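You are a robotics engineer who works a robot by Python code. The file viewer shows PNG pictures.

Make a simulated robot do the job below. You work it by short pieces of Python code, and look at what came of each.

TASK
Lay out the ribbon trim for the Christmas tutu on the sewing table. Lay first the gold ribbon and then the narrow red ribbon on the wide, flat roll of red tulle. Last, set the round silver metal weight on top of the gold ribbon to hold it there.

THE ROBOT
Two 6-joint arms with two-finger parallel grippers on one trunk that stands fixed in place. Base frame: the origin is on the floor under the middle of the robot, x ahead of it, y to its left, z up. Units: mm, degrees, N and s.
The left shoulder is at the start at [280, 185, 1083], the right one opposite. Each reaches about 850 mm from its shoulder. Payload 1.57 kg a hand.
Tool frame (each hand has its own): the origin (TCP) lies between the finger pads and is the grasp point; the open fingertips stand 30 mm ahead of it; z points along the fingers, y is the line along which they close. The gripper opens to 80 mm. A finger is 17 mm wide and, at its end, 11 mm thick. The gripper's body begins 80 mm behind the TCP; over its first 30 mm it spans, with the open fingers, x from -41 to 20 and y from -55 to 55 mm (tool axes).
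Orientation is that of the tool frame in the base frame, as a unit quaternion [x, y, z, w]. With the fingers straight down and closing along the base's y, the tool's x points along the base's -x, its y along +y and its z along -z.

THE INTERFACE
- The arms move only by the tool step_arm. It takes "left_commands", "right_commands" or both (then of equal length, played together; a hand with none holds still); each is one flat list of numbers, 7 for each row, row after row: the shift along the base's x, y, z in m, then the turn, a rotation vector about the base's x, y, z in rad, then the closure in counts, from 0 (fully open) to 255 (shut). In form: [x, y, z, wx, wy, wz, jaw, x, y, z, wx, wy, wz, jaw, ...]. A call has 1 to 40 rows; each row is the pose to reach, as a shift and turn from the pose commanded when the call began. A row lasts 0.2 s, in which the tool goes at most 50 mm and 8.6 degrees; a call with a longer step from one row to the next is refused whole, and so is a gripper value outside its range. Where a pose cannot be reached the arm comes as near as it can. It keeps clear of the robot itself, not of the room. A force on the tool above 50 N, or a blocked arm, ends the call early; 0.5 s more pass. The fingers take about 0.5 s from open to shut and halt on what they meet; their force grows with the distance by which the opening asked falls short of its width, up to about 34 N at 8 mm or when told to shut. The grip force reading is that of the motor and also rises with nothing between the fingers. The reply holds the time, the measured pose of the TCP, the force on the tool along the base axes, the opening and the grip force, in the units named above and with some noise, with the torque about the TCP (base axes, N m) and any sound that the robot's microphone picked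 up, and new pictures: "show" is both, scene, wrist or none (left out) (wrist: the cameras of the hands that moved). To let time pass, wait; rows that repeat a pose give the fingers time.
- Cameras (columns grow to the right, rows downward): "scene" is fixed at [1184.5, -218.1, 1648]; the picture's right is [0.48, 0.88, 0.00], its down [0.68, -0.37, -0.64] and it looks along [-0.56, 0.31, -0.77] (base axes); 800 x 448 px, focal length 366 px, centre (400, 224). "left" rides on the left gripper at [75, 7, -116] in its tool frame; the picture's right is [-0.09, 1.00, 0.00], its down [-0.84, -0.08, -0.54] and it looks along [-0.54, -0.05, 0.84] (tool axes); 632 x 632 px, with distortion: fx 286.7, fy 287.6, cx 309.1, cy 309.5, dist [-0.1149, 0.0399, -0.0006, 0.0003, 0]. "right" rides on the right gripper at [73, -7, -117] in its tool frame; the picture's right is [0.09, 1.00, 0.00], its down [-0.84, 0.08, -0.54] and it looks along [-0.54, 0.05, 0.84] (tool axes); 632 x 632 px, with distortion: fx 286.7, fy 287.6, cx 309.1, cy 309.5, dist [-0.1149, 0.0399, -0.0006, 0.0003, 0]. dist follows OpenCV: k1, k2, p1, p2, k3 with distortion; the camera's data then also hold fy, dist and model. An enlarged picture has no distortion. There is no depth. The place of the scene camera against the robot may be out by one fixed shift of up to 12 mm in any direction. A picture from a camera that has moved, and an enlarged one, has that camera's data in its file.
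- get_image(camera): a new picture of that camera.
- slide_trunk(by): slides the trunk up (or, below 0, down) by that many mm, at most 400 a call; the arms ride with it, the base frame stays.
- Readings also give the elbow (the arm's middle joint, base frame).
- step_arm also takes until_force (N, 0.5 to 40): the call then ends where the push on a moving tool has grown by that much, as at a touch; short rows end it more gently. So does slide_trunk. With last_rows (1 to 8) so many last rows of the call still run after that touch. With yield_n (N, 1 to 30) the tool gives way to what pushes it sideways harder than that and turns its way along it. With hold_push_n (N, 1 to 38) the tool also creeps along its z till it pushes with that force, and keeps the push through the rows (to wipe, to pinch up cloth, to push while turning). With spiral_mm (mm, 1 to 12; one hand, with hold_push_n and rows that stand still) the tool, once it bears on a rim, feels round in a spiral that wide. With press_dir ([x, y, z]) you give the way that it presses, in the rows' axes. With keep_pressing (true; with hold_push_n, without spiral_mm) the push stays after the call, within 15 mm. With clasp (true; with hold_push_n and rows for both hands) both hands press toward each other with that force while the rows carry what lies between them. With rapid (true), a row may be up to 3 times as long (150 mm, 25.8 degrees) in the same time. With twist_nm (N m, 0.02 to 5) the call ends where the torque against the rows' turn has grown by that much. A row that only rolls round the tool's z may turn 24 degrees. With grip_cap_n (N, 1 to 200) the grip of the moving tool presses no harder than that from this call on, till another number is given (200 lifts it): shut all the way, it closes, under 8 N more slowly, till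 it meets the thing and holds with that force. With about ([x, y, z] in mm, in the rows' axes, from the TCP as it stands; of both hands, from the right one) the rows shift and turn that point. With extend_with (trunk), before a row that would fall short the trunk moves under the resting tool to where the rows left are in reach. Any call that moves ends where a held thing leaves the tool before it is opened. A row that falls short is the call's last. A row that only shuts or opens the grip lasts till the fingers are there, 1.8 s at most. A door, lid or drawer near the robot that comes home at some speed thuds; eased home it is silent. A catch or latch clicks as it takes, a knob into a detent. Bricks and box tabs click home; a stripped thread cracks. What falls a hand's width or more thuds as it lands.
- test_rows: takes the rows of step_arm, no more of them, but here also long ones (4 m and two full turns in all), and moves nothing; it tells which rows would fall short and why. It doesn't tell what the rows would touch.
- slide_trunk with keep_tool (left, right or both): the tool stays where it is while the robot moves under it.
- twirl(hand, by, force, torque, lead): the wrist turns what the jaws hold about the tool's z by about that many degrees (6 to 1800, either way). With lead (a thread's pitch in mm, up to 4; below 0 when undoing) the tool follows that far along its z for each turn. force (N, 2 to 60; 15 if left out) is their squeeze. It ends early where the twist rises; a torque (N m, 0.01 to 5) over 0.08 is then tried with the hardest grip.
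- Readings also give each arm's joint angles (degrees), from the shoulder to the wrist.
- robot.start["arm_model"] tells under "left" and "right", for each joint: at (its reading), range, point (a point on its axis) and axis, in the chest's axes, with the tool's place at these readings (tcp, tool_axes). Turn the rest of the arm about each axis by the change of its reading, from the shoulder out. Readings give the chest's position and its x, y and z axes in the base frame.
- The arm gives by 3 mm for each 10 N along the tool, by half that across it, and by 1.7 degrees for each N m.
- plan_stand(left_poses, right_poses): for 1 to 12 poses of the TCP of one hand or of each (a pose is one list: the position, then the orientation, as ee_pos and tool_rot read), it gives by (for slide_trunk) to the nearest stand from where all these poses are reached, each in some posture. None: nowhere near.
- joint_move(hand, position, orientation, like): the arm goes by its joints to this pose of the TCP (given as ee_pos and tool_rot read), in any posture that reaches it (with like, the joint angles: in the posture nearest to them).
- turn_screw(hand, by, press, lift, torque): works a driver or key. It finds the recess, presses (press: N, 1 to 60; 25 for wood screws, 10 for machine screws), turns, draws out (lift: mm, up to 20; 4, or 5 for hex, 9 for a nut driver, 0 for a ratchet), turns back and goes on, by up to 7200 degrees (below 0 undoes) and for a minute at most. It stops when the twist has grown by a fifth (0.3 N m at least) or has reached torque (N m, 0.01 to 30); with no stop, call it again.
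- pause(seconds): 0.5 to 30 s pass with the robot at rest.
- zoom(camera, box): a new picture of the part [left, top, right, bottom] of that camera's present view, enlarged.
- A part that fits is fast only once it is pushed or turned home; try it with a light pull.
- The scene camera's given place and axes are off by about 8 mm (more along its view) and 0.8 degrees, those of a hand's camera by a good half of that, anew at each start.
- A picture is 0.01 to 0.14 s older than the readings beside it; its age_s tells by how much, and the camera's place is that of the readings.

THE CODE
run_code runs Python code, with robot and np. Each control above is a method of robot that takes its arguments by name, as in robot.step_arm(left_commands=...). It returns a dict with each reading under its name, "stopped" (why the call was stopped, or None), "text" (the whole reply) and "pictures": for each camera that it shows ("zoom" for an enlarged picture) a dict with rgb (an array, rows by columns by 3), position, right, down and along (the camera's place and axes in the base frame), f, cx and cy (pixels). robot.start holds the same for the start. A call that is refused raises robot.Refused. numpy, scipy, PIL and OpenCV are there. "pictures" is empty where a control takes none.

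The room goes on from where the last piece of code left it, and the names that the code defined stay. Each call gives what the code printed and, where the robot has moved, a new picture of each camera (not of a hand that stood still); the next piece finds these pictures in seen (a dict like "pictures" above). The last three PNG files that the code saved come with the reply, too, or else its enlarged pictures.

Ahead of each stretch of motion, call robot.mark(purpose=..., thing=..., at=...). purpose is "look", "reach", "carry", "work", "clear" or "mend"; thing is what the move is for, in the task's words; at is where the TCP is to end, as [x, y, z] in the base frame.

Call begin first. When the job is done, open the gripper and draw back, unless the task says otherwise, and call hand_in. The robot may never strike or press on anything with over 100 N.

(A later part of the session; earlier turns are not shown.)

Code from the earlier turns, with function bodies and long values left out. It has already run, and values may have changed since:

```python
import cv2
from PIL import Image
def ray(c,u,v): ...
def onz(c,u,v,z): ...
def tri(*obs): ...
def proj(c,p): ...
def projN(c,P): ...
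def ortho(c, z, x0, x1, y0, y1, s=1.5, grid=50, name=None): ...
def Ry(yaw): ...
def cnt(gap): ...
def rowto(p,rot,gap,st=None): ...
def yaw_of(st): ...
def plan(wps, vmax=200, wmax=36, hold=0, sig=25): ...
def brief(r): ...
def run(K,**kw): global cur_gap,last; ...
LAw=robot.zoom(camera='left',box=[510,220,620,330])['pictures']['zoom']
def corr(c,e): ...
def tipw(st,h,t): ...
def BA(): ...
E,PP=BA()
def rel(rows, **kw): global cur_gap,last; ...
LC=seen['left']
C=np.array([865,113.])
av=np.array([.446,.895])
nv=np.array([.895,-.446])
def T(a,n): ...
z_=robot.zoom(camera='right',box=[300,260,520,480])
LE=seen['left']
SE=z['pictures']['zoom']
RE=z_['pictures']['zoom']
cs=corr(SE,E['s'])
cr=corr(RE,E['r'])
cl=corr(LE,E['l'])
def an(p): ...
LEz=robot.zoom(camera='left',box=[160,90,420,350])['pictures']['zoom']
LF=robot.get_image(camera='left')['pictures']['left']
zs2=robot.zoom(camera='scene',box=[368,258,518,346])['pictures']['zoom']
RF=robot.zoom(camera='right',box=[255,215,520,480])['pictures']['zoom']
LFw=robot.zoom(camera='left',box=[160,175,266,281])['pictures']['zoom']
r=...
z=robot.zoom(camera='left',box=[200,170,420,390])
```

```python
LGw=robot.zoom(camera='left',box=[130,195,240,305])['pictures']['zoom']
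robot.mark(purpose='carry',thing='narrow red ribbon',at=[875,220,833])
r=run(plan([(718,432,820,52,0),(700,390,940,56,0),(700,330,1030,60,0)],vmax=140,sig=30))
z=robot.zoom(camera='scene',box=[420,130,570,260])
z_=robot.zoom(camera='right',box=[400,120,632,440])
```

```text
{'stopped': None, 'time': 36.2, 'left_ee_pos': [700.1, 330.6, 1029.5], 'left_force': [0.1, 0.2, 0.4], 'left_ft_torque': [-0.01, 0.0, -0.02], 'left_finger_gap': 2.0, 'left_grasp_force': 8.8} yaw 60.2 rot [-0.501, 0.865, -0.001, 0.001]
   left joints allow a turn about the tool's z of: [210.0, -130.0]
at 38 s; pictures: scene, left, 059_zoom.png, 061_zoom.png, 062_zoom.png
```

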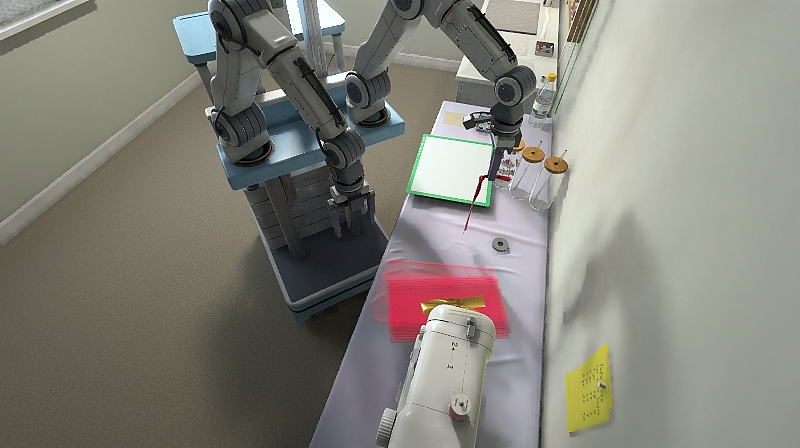

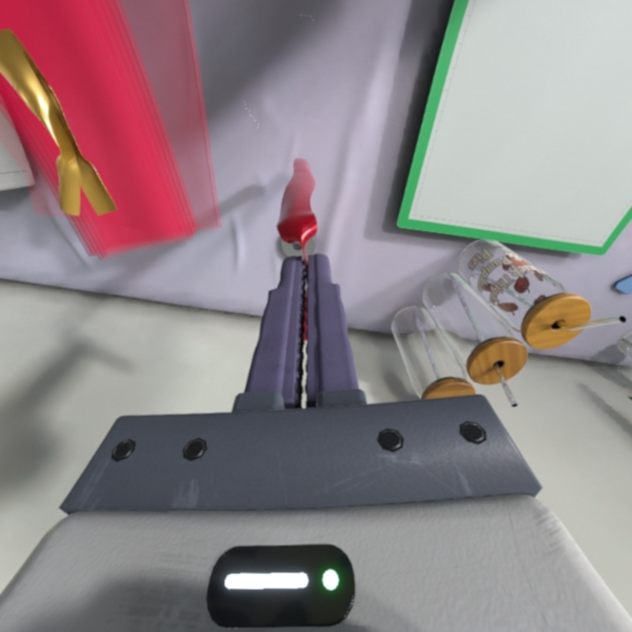

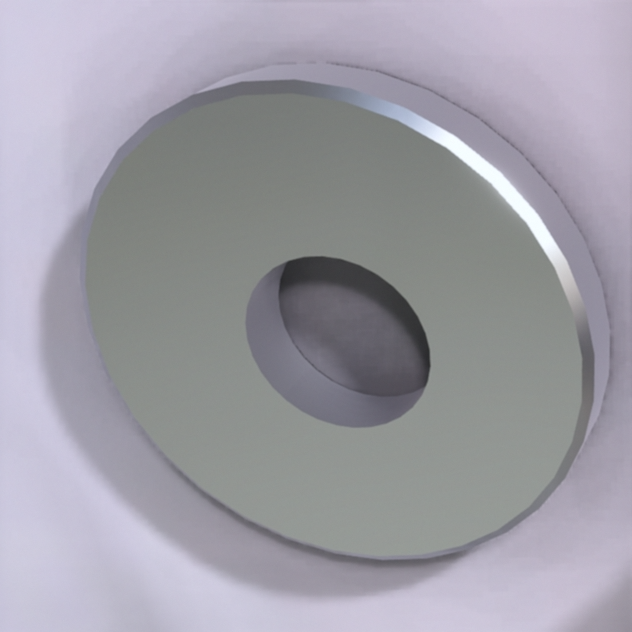

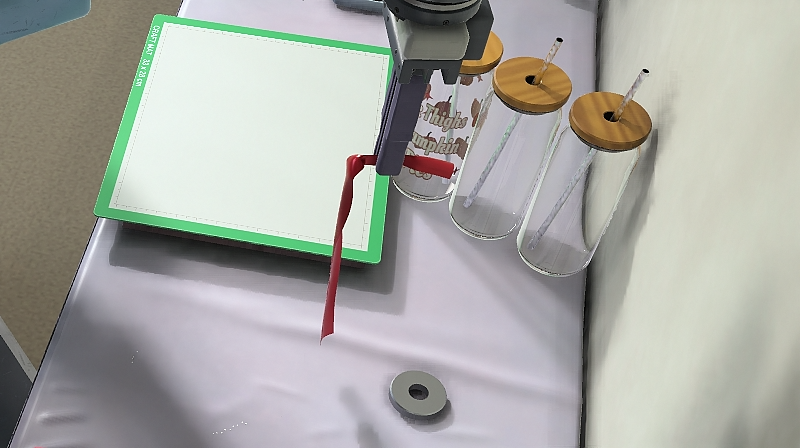

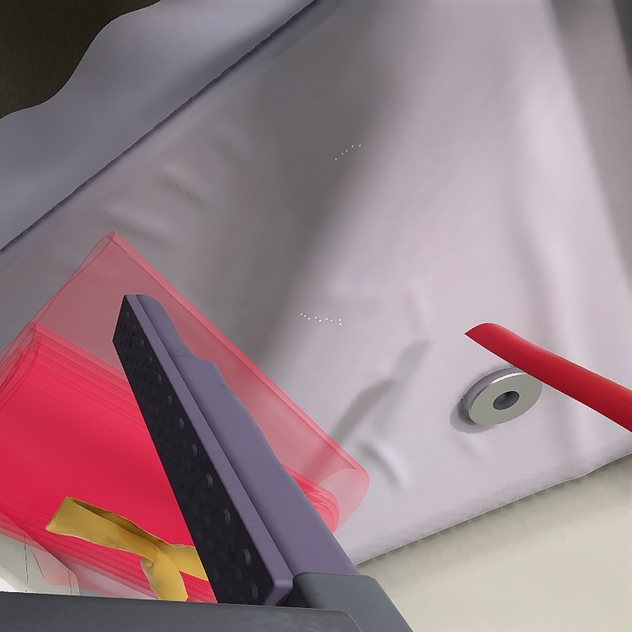

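```python
cs=corr(z['pictures']['zoom'],E['s']);cr=corr(z_['pictures']['zoom'],E['r']);cl=corr(seen['left'],E['l'])
print(tri((cs,320,344),(cr,465,333)),tri((cs,326,337),(cr,478,326),(cl,301,160)))
print(onz(cs,451,170,1005),onz(cs,352,160,1005))
ortho(cl,795,680,1040,-80,320,2.2,grid=50,name='c.png')
z=robot.zoom(camera='scene',box=[440,165,530,245]);Image.fromarray(z['pictures']['zoom']['rgb']).save('a.png')
z_=robot.zoom(camera='left',box=[240,130,370,270]);Image.fromarray(z_['pictures']['zoom']['rgb']).save('b.png')
rows=[]
for p in [(*T(-120,-40),1075),(*T(-60,-40),1000),(*T(40,-40),900),(*T(110,-40),830)]: rows+=rowto(p,Ry(63.5),0)
print(robot.test_rows(left_commands=[float(x) for x in rows])['text'])
print(tri((corr(LGw,E['l']),338,341),(corr(LFw,E['l']),315,338),(corr(LAw,E['l']),328,310)))
```

```text
(array([693.9, 310.3, 772.2]), [12.6, 12.6]) (array([689. , 304.3, 781.8]), [20.1, 11.2, 10.6])
[ 730.8316165   363.97366683 1005.        ] [ 687.48556939  305.66954476 1005.        ]
every row is in reach
(array([757.9, 383.8, 748.8]), [0.7, 0.8, 0.3])
at 40 s; pictures: scene, c.png, a.png, b.png
```

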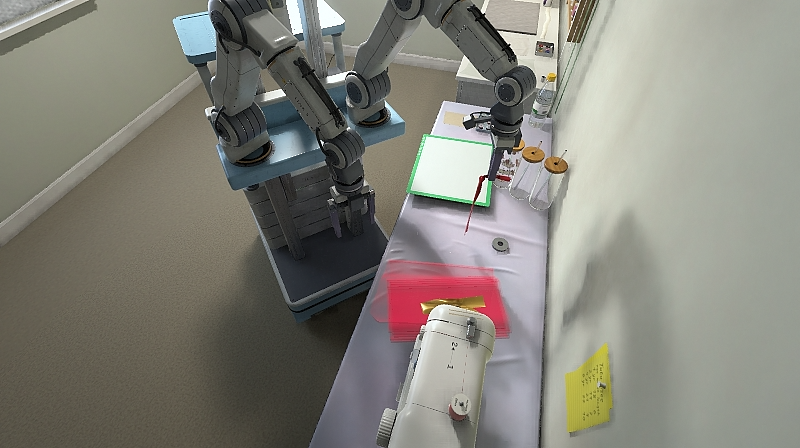

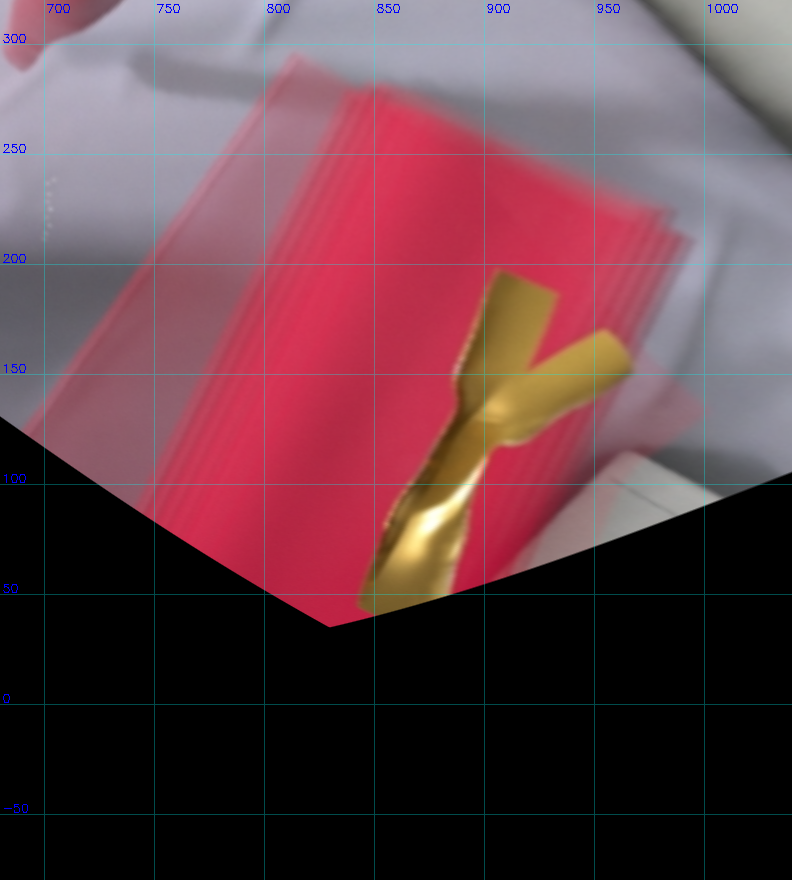

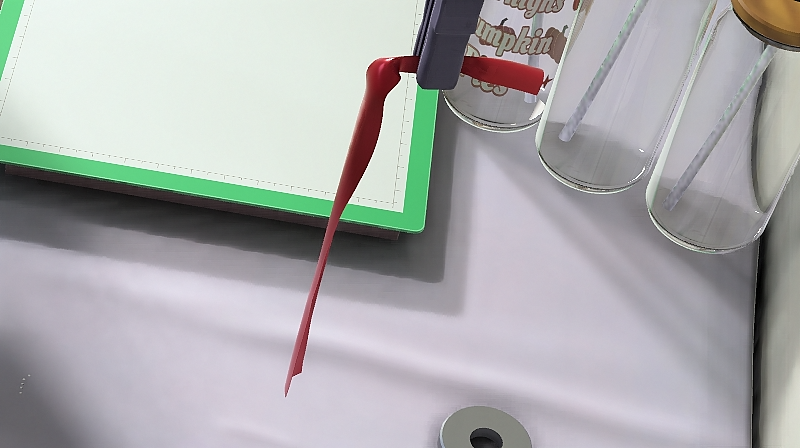

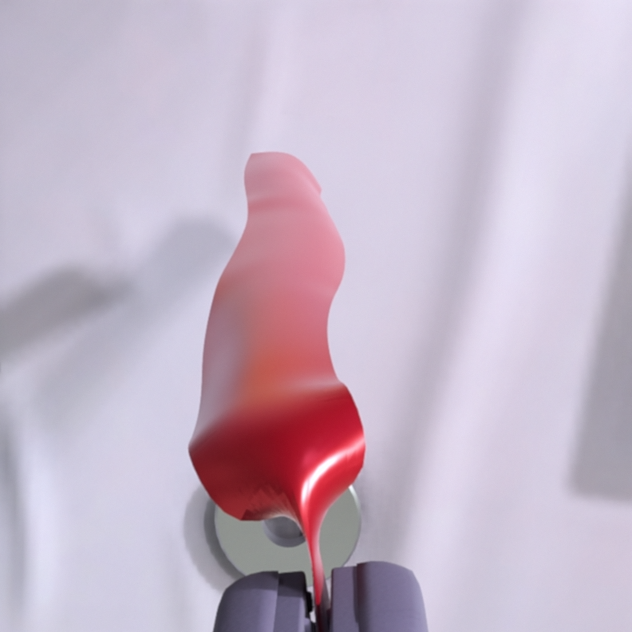

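```python
r=run(plan([(725,240,1072,62,0),(*T(-108,-38),1068,63.5,0)],vmax=110,sig=30))
def look_red(sb=[370,200,500,320],rb=[270,220,520,470]):
    global z,z_,cs,cr,cl
    z=robot.zoom(camera='scene',box=sb)
    z_=robot.zoom(camera='right',box=rb)
    cs=corr(z['pictures']['zoom'],E['s']);cr=corr(z_['pictures']['zoom'],E['r'])
look_red()
```

```text
{'stopped': None, 'time': 44.1, 'left_ee_pos': [782.4, 32.2, 1067.8], 'left_force': [-0.1, 0.4, 0.5], 'left_ft_torque': [-0.02, -0.02, 0.0], 'left_finger_gap': 2.0, 'left_grasp_force': 8.7} yaw 63.2 rot [-0.524, 0.852, 0.002, 0.001]
   left joints allow a turn about the tool's z of: [250.0, -90.0]
at 45 s; pictures: scene, left, 069_zoom.png, 070_zoom.png
```

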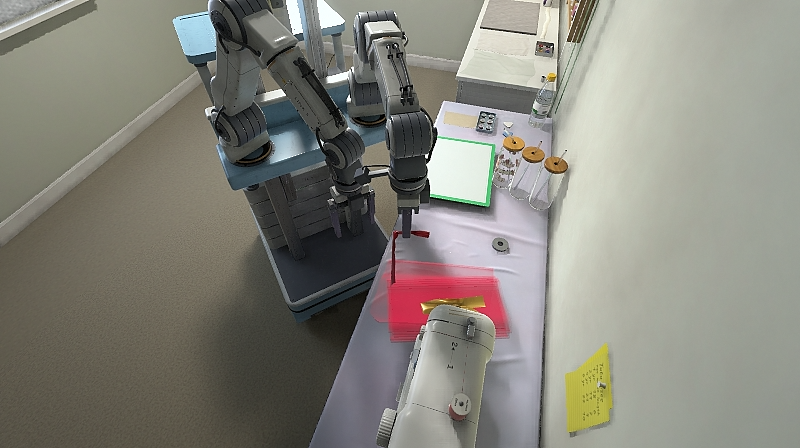

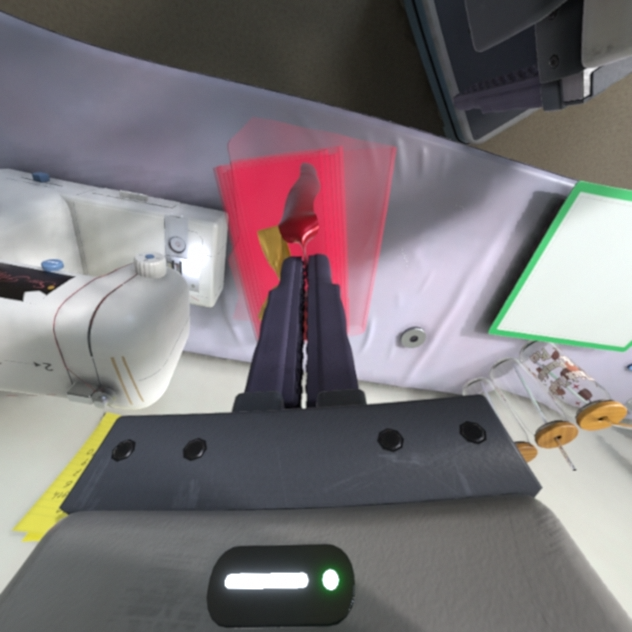

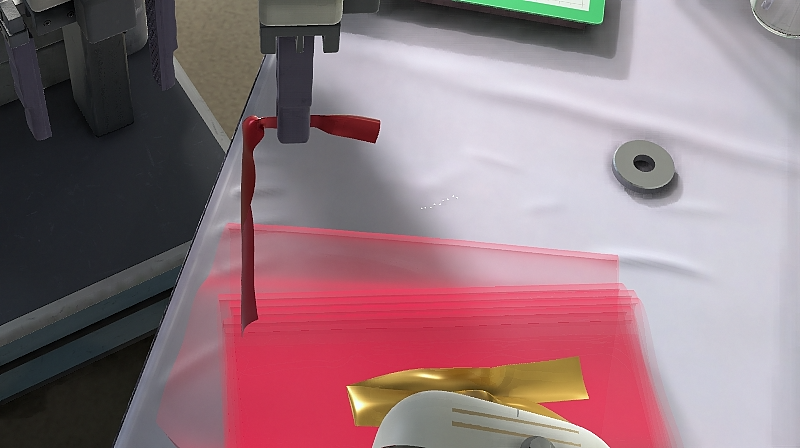

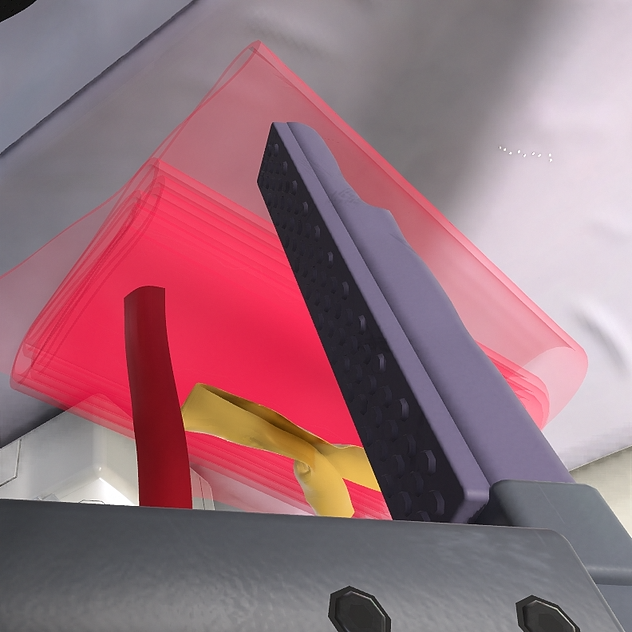

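```python
for o in [((cs,242,335),(cr,124,298)),((cs,258,319),(cr,165,289))]:
    t=tri(*o);print(t,an(t[0]))
zl=robot.zoom(camera='left',box=[205,110,365,240])['pictures']['zoom']
look_red([375,262,425,312],[265,270,365,390])
```

```text
(array([772.7,   0.9, 811.2]), [1.4, 1.4]) [-141.5  -32.6  811.2]
(array([765.9,  19.1, 809.5]), [0.4, 0.4]) [-128.2  -46.8  809.5]
at 45 s; pictures: 072_zoom.png, 073_zoom.png, 074_zoom.png
```

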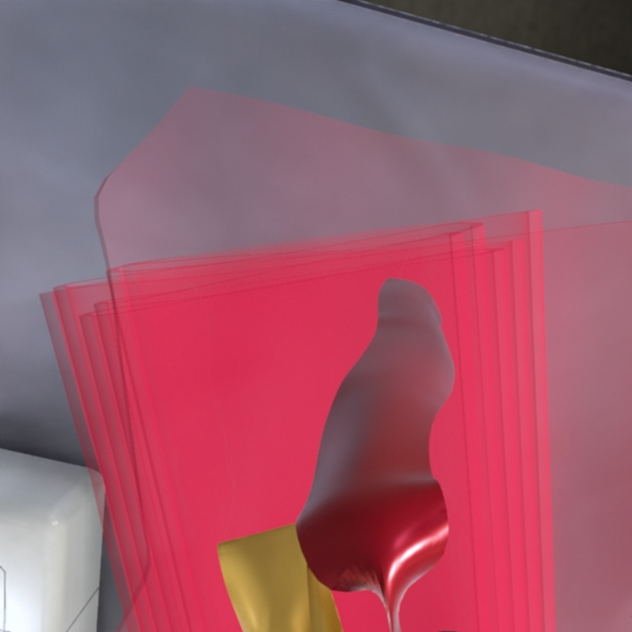

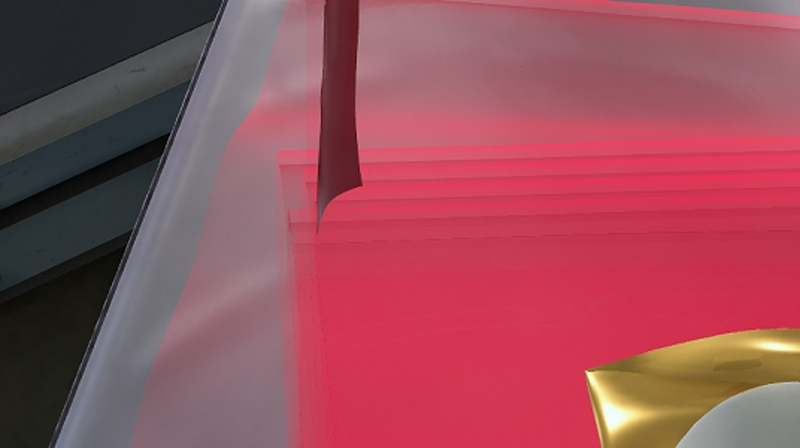

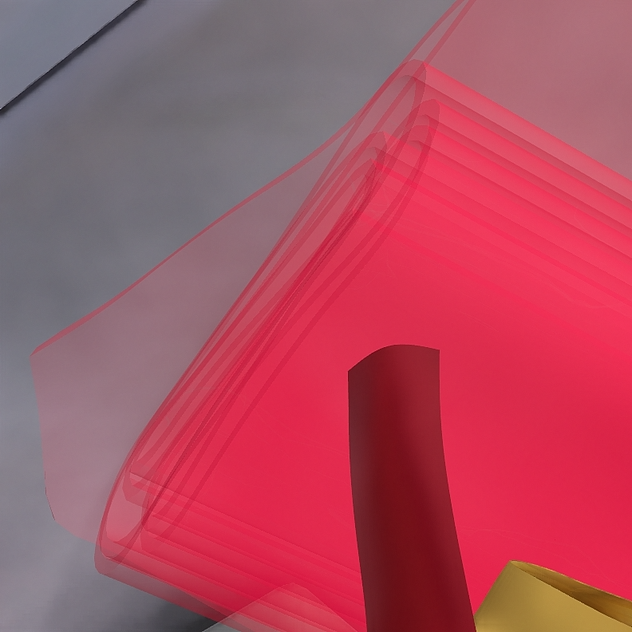

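```python
r=run(plan([(*T(-103,-37),1046,63.5,0),(*T(-70,-37),1033,63.5,0),(*T(-25,-37),1012,63.5,0),(*T(20,-37),980,63.5,0),(*T(60,-37),935,63.5,0)],vmax=60,sig=8))
look_red([370,225,520,335],[265,250,520,480])
```

```text
{'stopped': None, 'time': 50.2, 'left_ee_pos': [859.5, 183.6, 934.8], 'left_force': [-0.4, 0.9, -0.6], 'left_ft_torque': [0.01, 0.0, 0.01], 'left_finger_gap': 2.0, 'left_grasp_force': 8.3} yaw 63.8 rot [-0.528, 0.849, -0.001, -0.001]
   left joints allow a turn about the tool's z of: [230.0, -100.0]
at 50 s; pictures: scene, left, 076_zoom.png, 077_zoom.png
```

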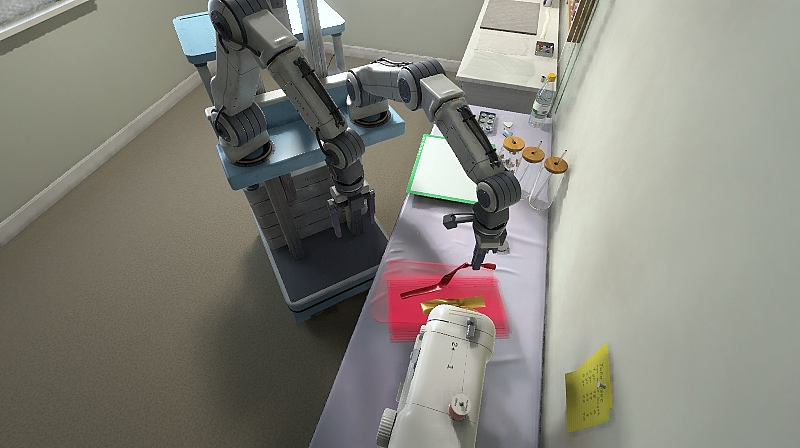

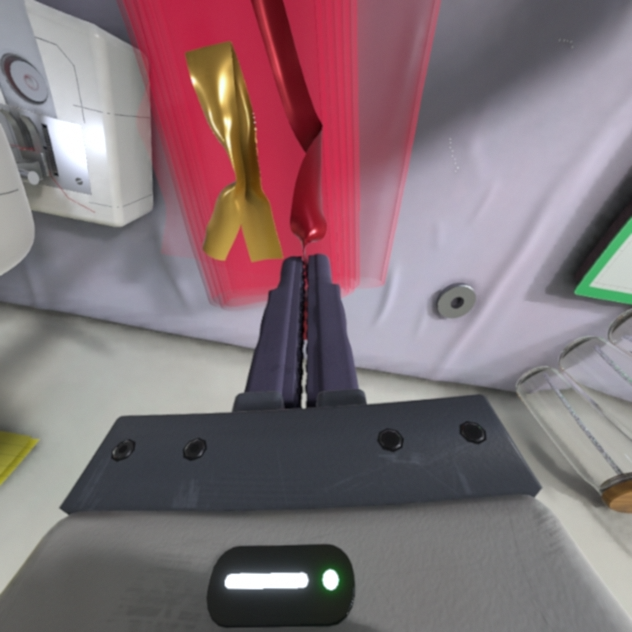

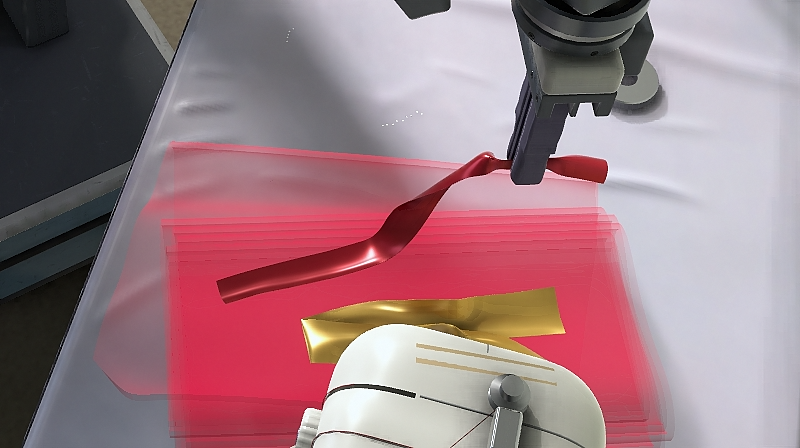

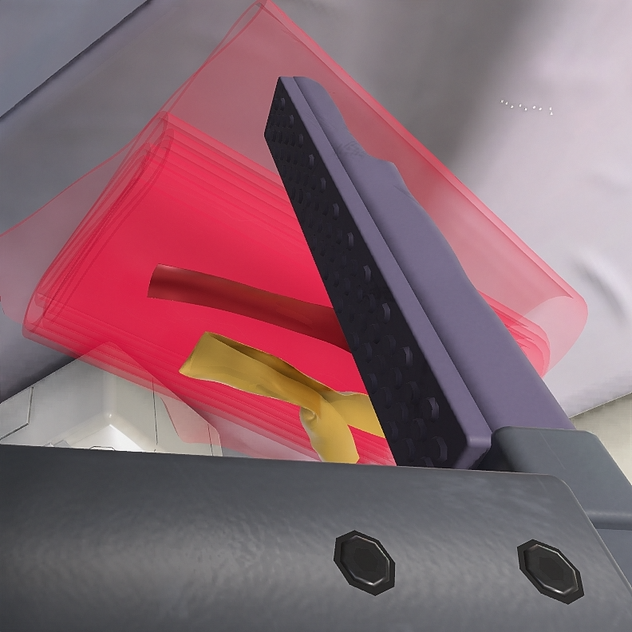

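```python
cl=corr(seen['left'],E['l'])
for o in [((cs,216,281),(cr,158,264)),((cs,224,303),(cr,148,296)),((cs,368,240),(cl,321,124)),((cs,388,260),(cl,306,152))]:
    t=tri(*o);print(t,an(t[0]))
print(an(onz(cs,607,172,908)))
def orthoT(c,z,name=None,s=2.4):
    aa=np.arange(-200,200,1/s);nn=np.arange(-140,120,1/s)
    A_,N_=np.meshgrid(aa,nn);P=np.stack([C[0]+A_*av[0]+N_*nv[0],C[1]+A_*av[1]+N_*nv[1],np.full_like(A_,z)],-1)
    u,v=projN(c,P);im=cv2.remap(np.ascontiguousarray(c['rgb']),u.astype(np.float32),v.astype(np.float32),cv2.INTER_LINEAR);ov=im.copy()
    for a in range(-200,200,25): cv2.line(ov,(int((a+200)*s),0),(int((a+200)*s),2000),(0,255,255),1)
    for n in range(-125,120,25): cv2.line(ov,(0,int((n+140)*s)),(2000,int((n+140)*s)),(0,255,255),1)
    im=cv2.addWeighted(im,.75,ov,.25,0)
    for a in range(-200,200,50): cv2.putText(im,str(a),(int((a+200)*s)+2,12),0,.45,(0,0,255),1)
    for n in range(-100,120,50): cv2.putText(im,str(n),(2,int((n+140)*s)-2),0,.45,(0,0,255),1)
    if name: Image.fromarray(im).save(name)
    return im
orthoT(cs,800,'a.png');orthoT(cl,800,'b.png');orthoT(cr,800,'c.png');
```

```text
(array([788.4,  14.9, 803. ]), [0.1, 0.1]) [-122.   -24.8  803. ]
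(array([806.8,  10.9, 808.4]), [0.5, 0.5]) [-117.3   -6.6  808.4]
(array([806.8, 123.6, 791.2]), [4.2, 4.2]) [-16.5 -56.8 791.2]
(array([826.2, 131.7, 788.6]), [8.0, 8.0]) [-6.000e-01 -4.310e+01  7.886e+02]
[107.9 -31.5 908. ]
at 50 s; pictures: a.png, b.png, c.png
```

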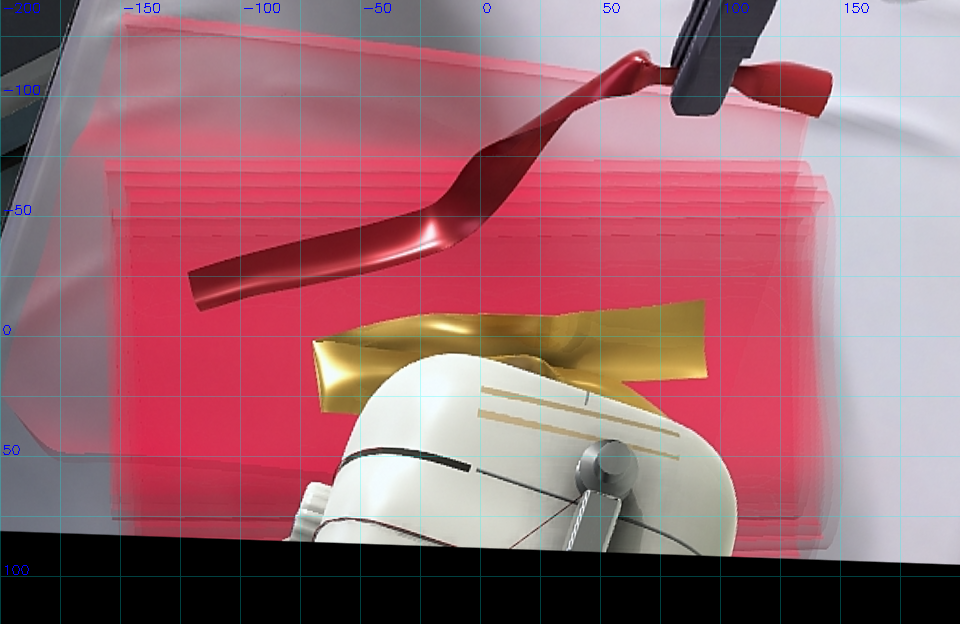

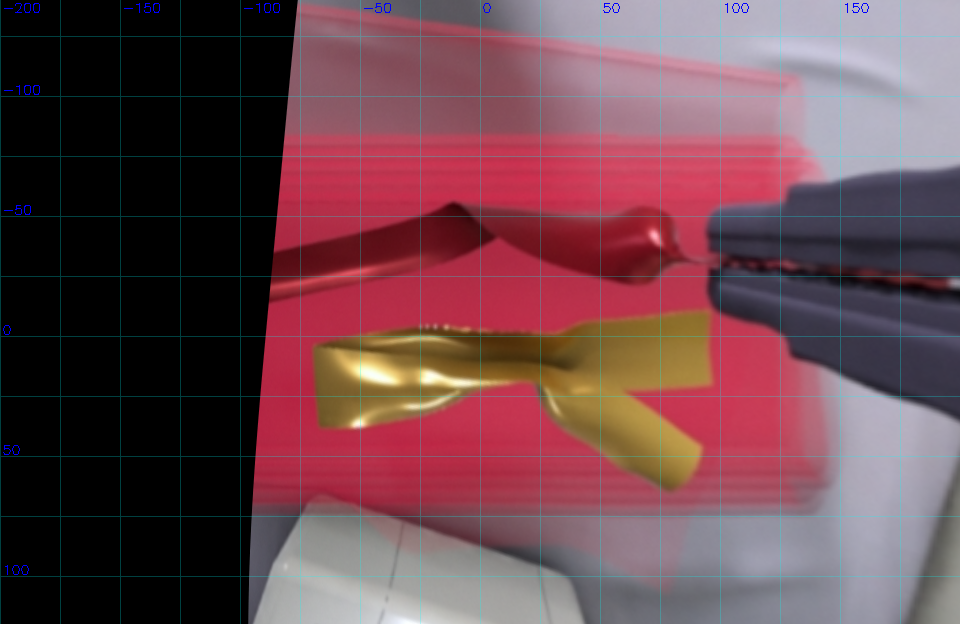

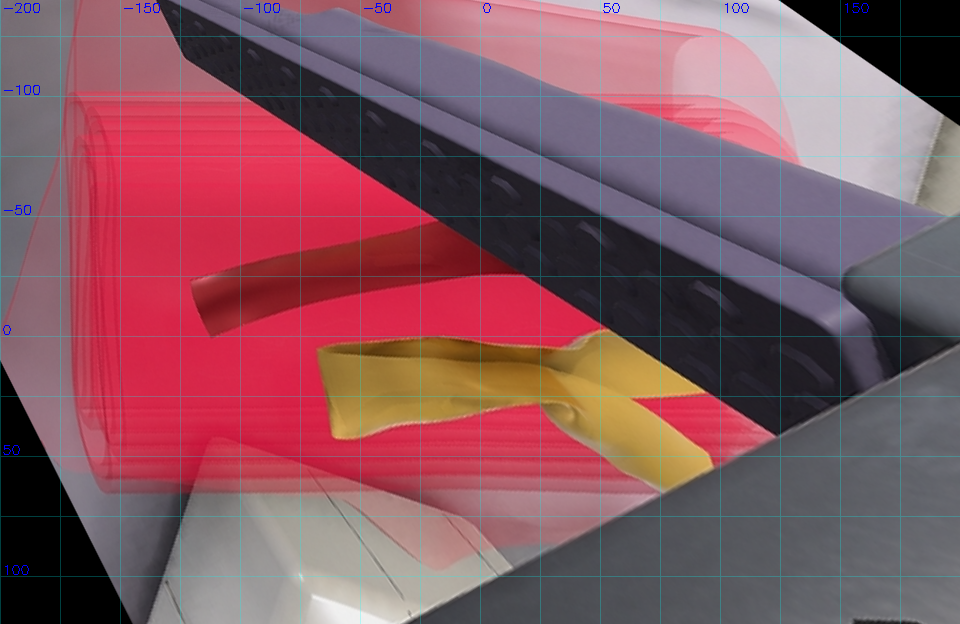

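```python
robot.mark(purpose='carry',thing='narrow red ribbon',at=[*T(98,-36).round(),833])
r=run(plan([(*T(95,-37),905,63.5,0),(*T(117,-37),865,63.5,0),(*T(114,-36),842,63.5,0),(*T(98,-36),834,63.5,0)],vmax=55,sig=6))
look_red([370,245,530,340],[265,250,520,480])
```

```text
{'stopped': None, 'time': 53.6, 'left_ee_pos': [876.6, 216.0, 833.8], 'left_force': [0.0, 0.3, 0.4], 'left_ft_torque': [-0.02, 0.0, -0.02], 'left_finger_gap': 2.0, 'left_grasp_force': 8.5} yaw 63.5 rot [-0.526, 0.85, 0.002, 0.003]
   left joints allow a turn about the tool's z of: [230.0, -110.0]
at 54 s; pictures: scene, left, 080_zoom.png, 081_zoom.png
```

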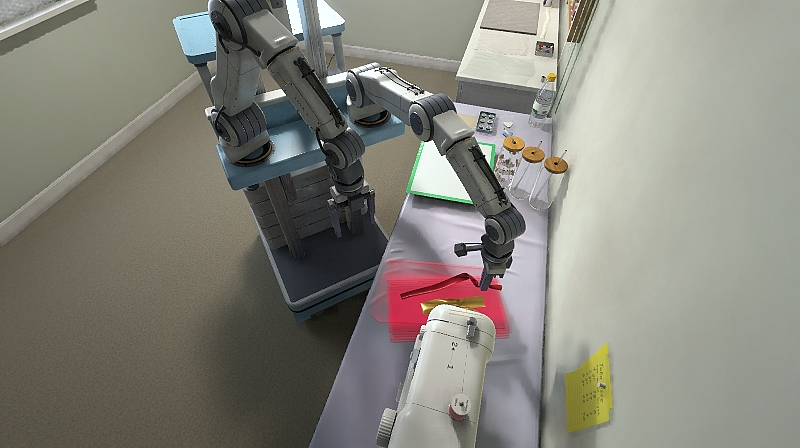

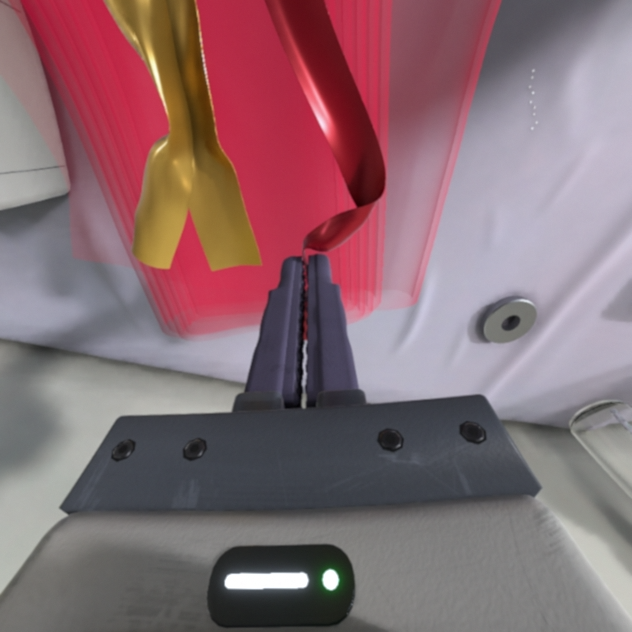

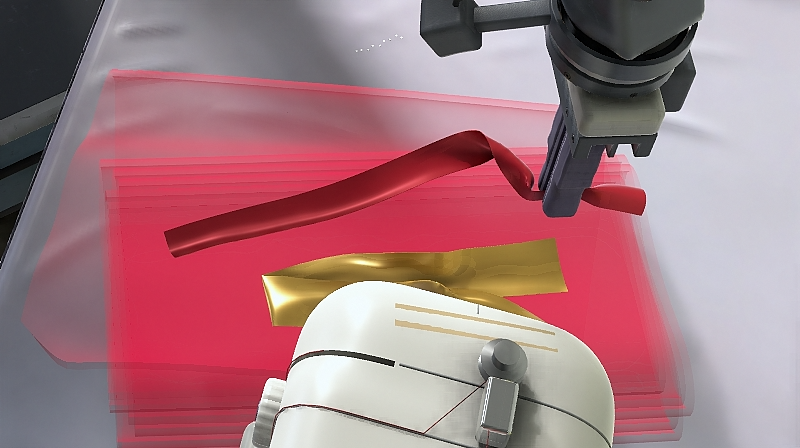

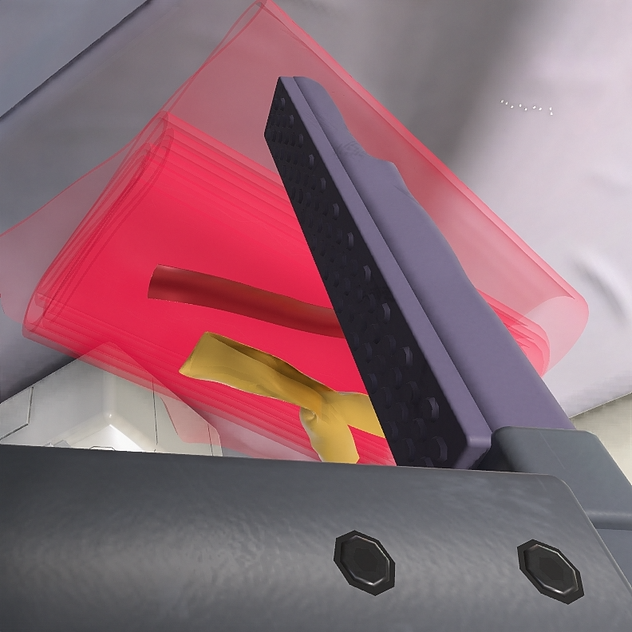

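```python
wp=[(*T(60,-38),930,63.5,0),(*T(-30,-40),1020,63.5,0),(*T(-95,-42),1066,63.5,0),(*T(-133,-43),1066,63.5,0)]
K=plan(wp,vmax=100,sig=10)
rows=[]
for k in list(K)+[(*T(-131,-43),1040,63.5,0)]: rows+=rowto(k[:3],Ry(k[3]),0)
t=robot.test_rows(left_commands=[float(x) for x in rows])['text'];print(t)
if 'every row' in t:
    robot.mark(purpose='mend',thing='narrow red ribbon',at=[*T(98,-36).round(),833])
    r=run(K)
    look_red([360,200,490,320],[265,250,465,450])
```

```text
every row is in reach
{'stopped': None, 'time': 58.1, 'left_ee_pos': [767.4, 14.4, 1066.0], 'left_force': [0.6, 0.0, 0.0], 'left_ft_torque': [0.0, 0.0, 0.01], 'left_finger_gap': 2.0, 'left_grasp_force': 8.5} yaw 63.8 rot [-0.528, 0.849, 0.0, -0.002]
   left joints allow a turn about the tool's z of: [250.0, -90.0]
at 60 s; pictures: scene, left, 085_zoom.png, 086_zoom.png
```

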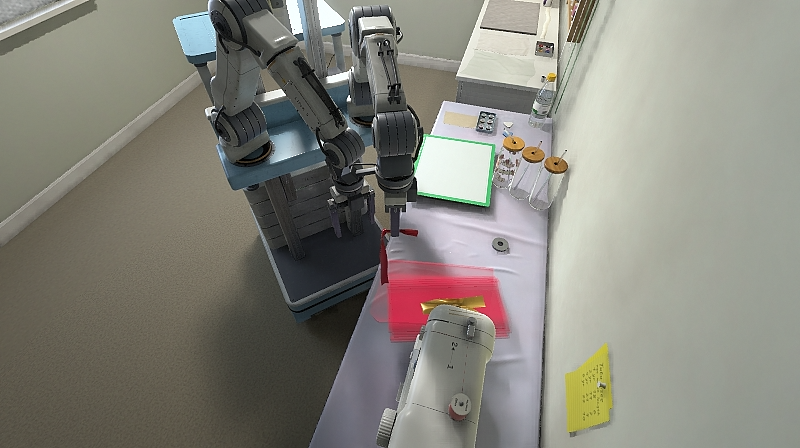

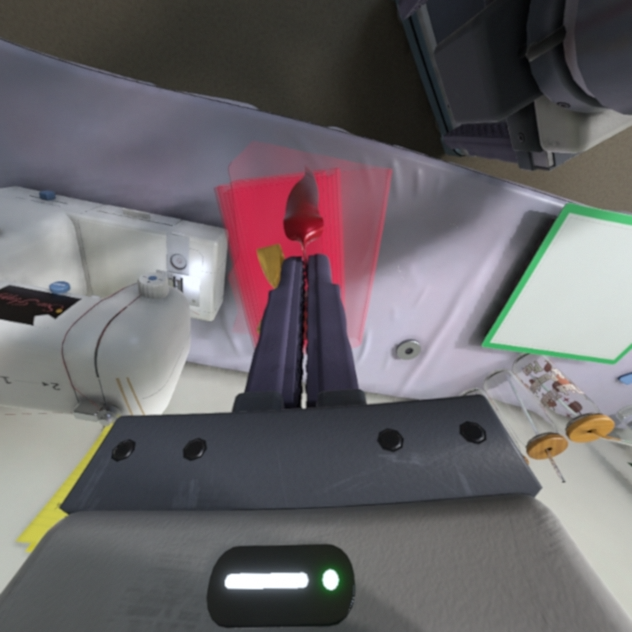

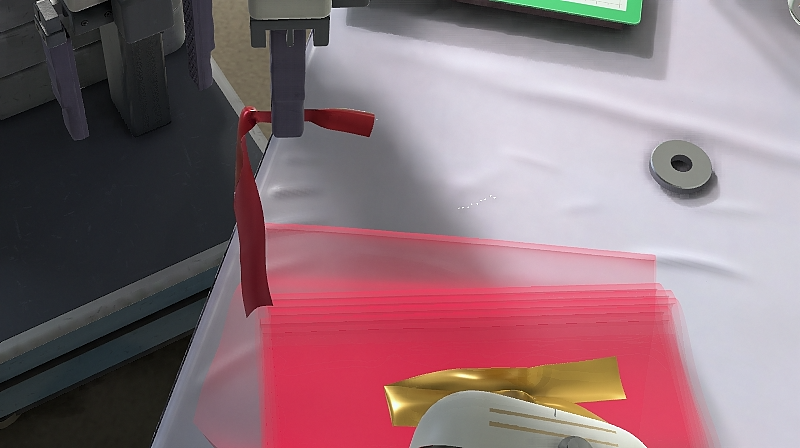

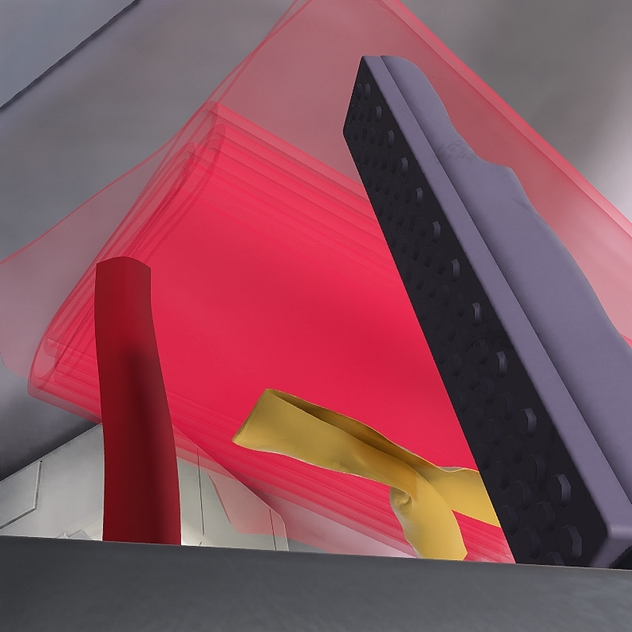

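```python
for o in [((cs,246,318),(cr,96,264)),((cs,273,305),(cr,151,267))]:
    t=tri(*o);print(t,an(t[0]))
r=run(plan([(*T(-130,-43),1043,63.5,0),(*T(-100,-42),1030,63.5,0),(*T(-55,-40),1008,63.5,0),(*T(-10,-38),976,63.5,0),(*T(35,-36),930,63.5,0),(*T(70,-35),885,63.5,0)],vmax=60,sig=8))
look_red([370,225,520,335],[265,250,520,480])
```

```text
(array([757.1, -23.6, 826.6]), [8.0, 8.0]) [-170.4  -35.6  826.6]
(array([757.1,  -2.9, 826.1]), [8.4, 8.4]) [-151.9  -44.9  826.1]
{'stopped': None, 'time': 66.6, 'left_ee_pos': [863.3, 191.1, 884.6], 'left_force': [0.5, 0.1, -0.4], 'left_ft_torque': [0.01, 0.0, -0.01], 'left_finger_gap': 2.0, 'left_grasp_force': 8.7} yaw 63.0 rot [-0.523, 0.853, -0.001, -0.003]
   left joints allow a turn about the tool's z of: [230.0, -110.0]
at 67 s; pictures: scene, left, 089_zoom.png, 090_zoom.png
```

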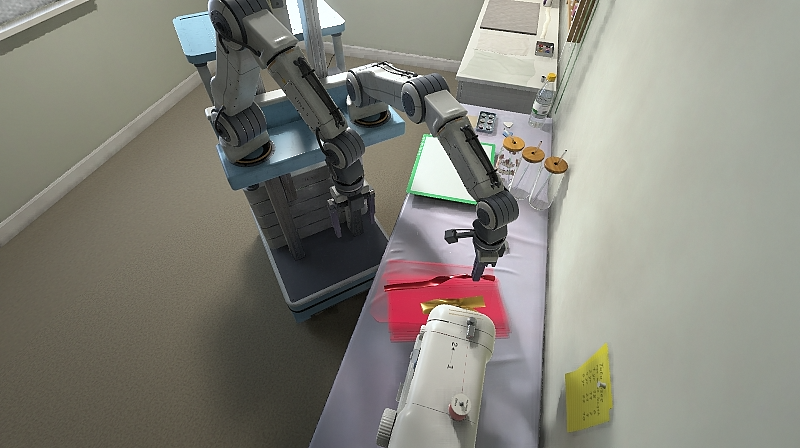

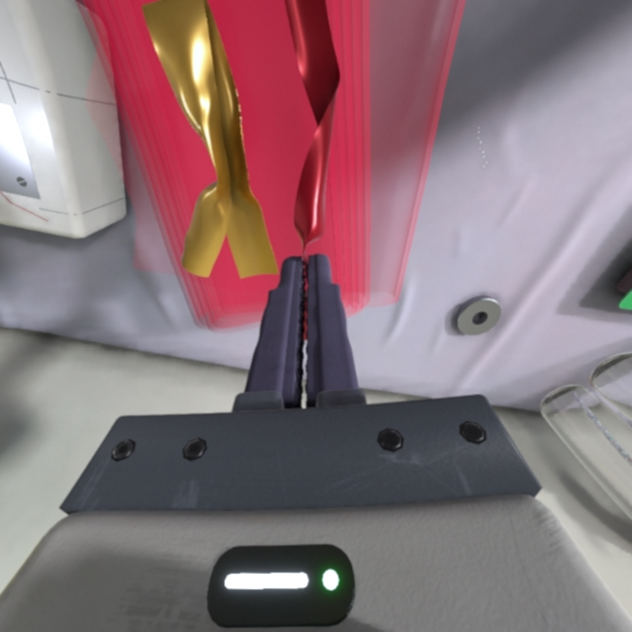

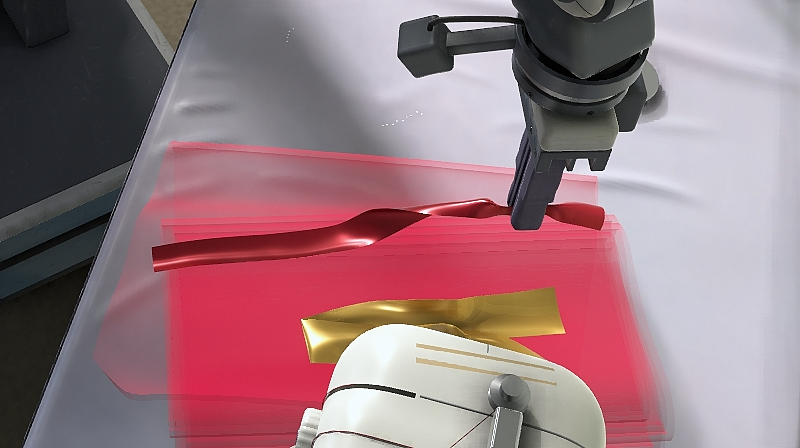

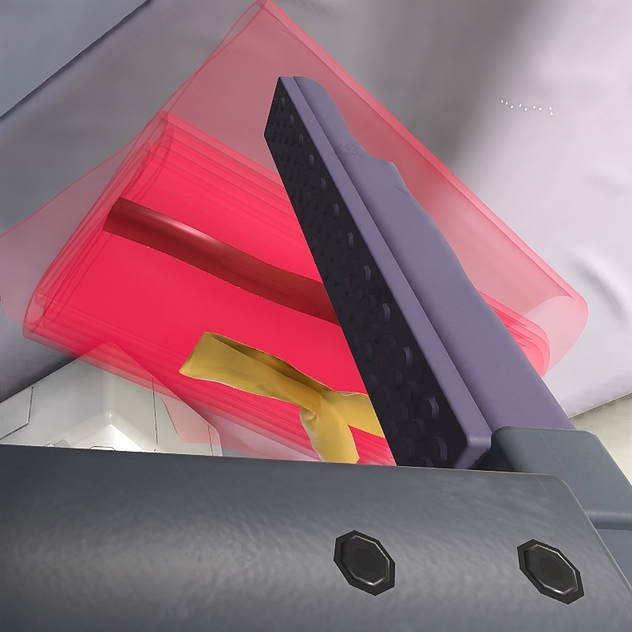

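```python
for o in [((cs,152,247),(cr,119,197)),((cs,154,271),(cr,102,230))]:
    t=tri(*o);print(t,an(t[0]))
robot.mark(purpose='carry',thing='narrow red ribbon',at=[*T(96,-35).round(),834])
r=run(plan([(*T(90,-35),853,63.5,0),(*T(96,-35),834,63.5,0)],vmax=55,sig=6))
look_red([370,245,530,340],[265,250,520,480])
```

```text
(array([746.9, -10.1, 802.7]), [0.5, 0.5]) [-162.8  -50.8  802.7]
(array([765.2, -17.4, 806.9]), [0.1, 0.1]) [-161.2  -31.2  806.9]
{'stopped': None, 'time': 68.7, 'left_ee_pos': [877.4, 213.9, 835.4], 'left_force': [0.8, -0.1, -0.3], 'left_ft_torque': [0.0, -0.02, 0.0], 'left_finger_gap': 2.0, 'left_grasp_force': 8.4} yaw 63.6 rot [-0.527, 0.85, -0.003, 0.004]
   left joints allow a turn about the tool's z of: [230.0, -110.0]
at 69 s; pictures: scene, left, 093_zoom.png, 094_zoom.png
```

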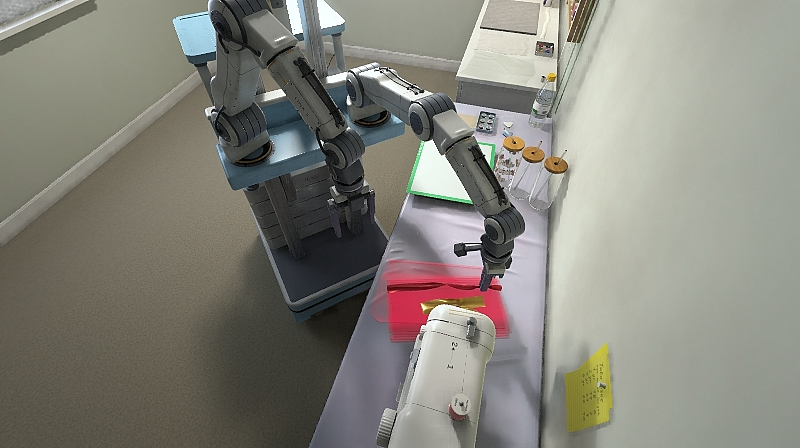

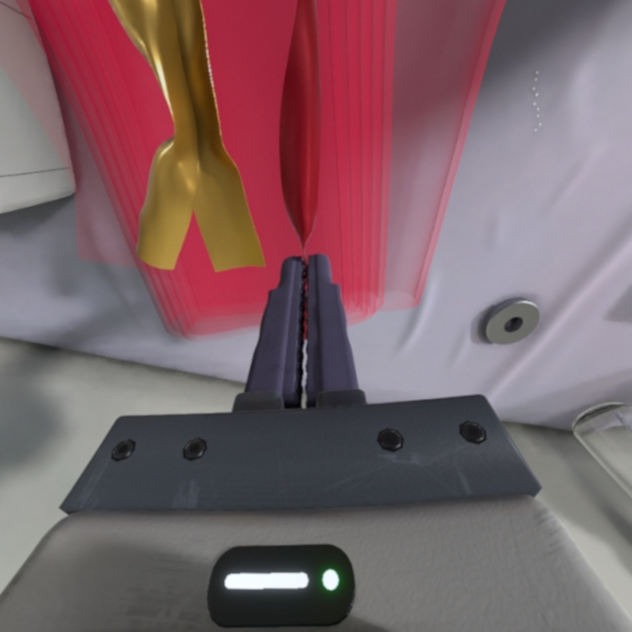

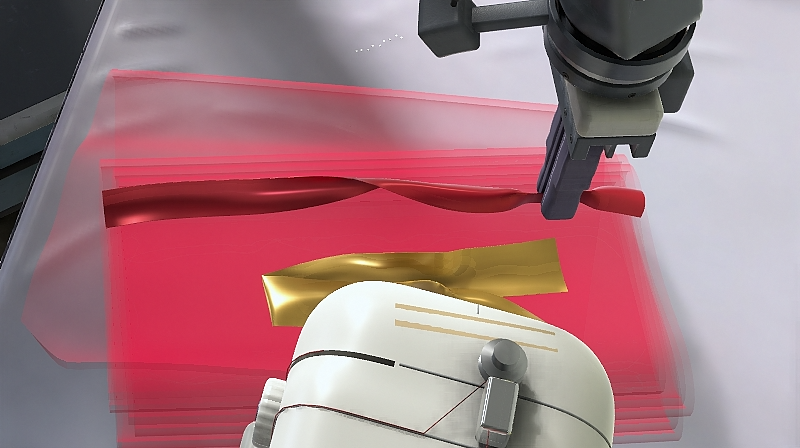

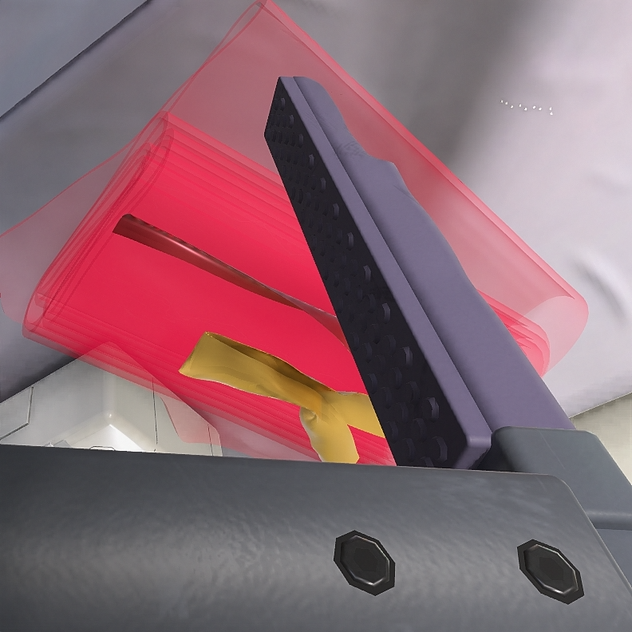

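```python
robot.mark(purpose='clear',thing='narrow red ribbon',at=[872,222,880])
r=rel([(0,0,-2,14),(0,0,-2,22),(0,0,0,30),(0,0,8,34),(0,0,20,38),(-1,2,34,44),(-5,8,45,50)])
look_red([370,245,530,340],[265,250,520,480])
```

```text
{'stopped': None, 'time': 70.5, 'left_ee_pos': [872.4, 222.1, 880.2], 'left_force': [0.5, 0.2, -0.3], 'left_ft_torque': [0.01, -0.03, -0.01], 'left_finger_gap': 49.9, 'left_grasp_force': 0.1} yaw 63.6 rot [-0.527, 0.85, -0.002, 0.004]
   left joints allow a turn about the tool's z of: [230.0, -110.0]
at 71 s; pictures: scene, left, 097_zoom.png, 098_zoom.png
```

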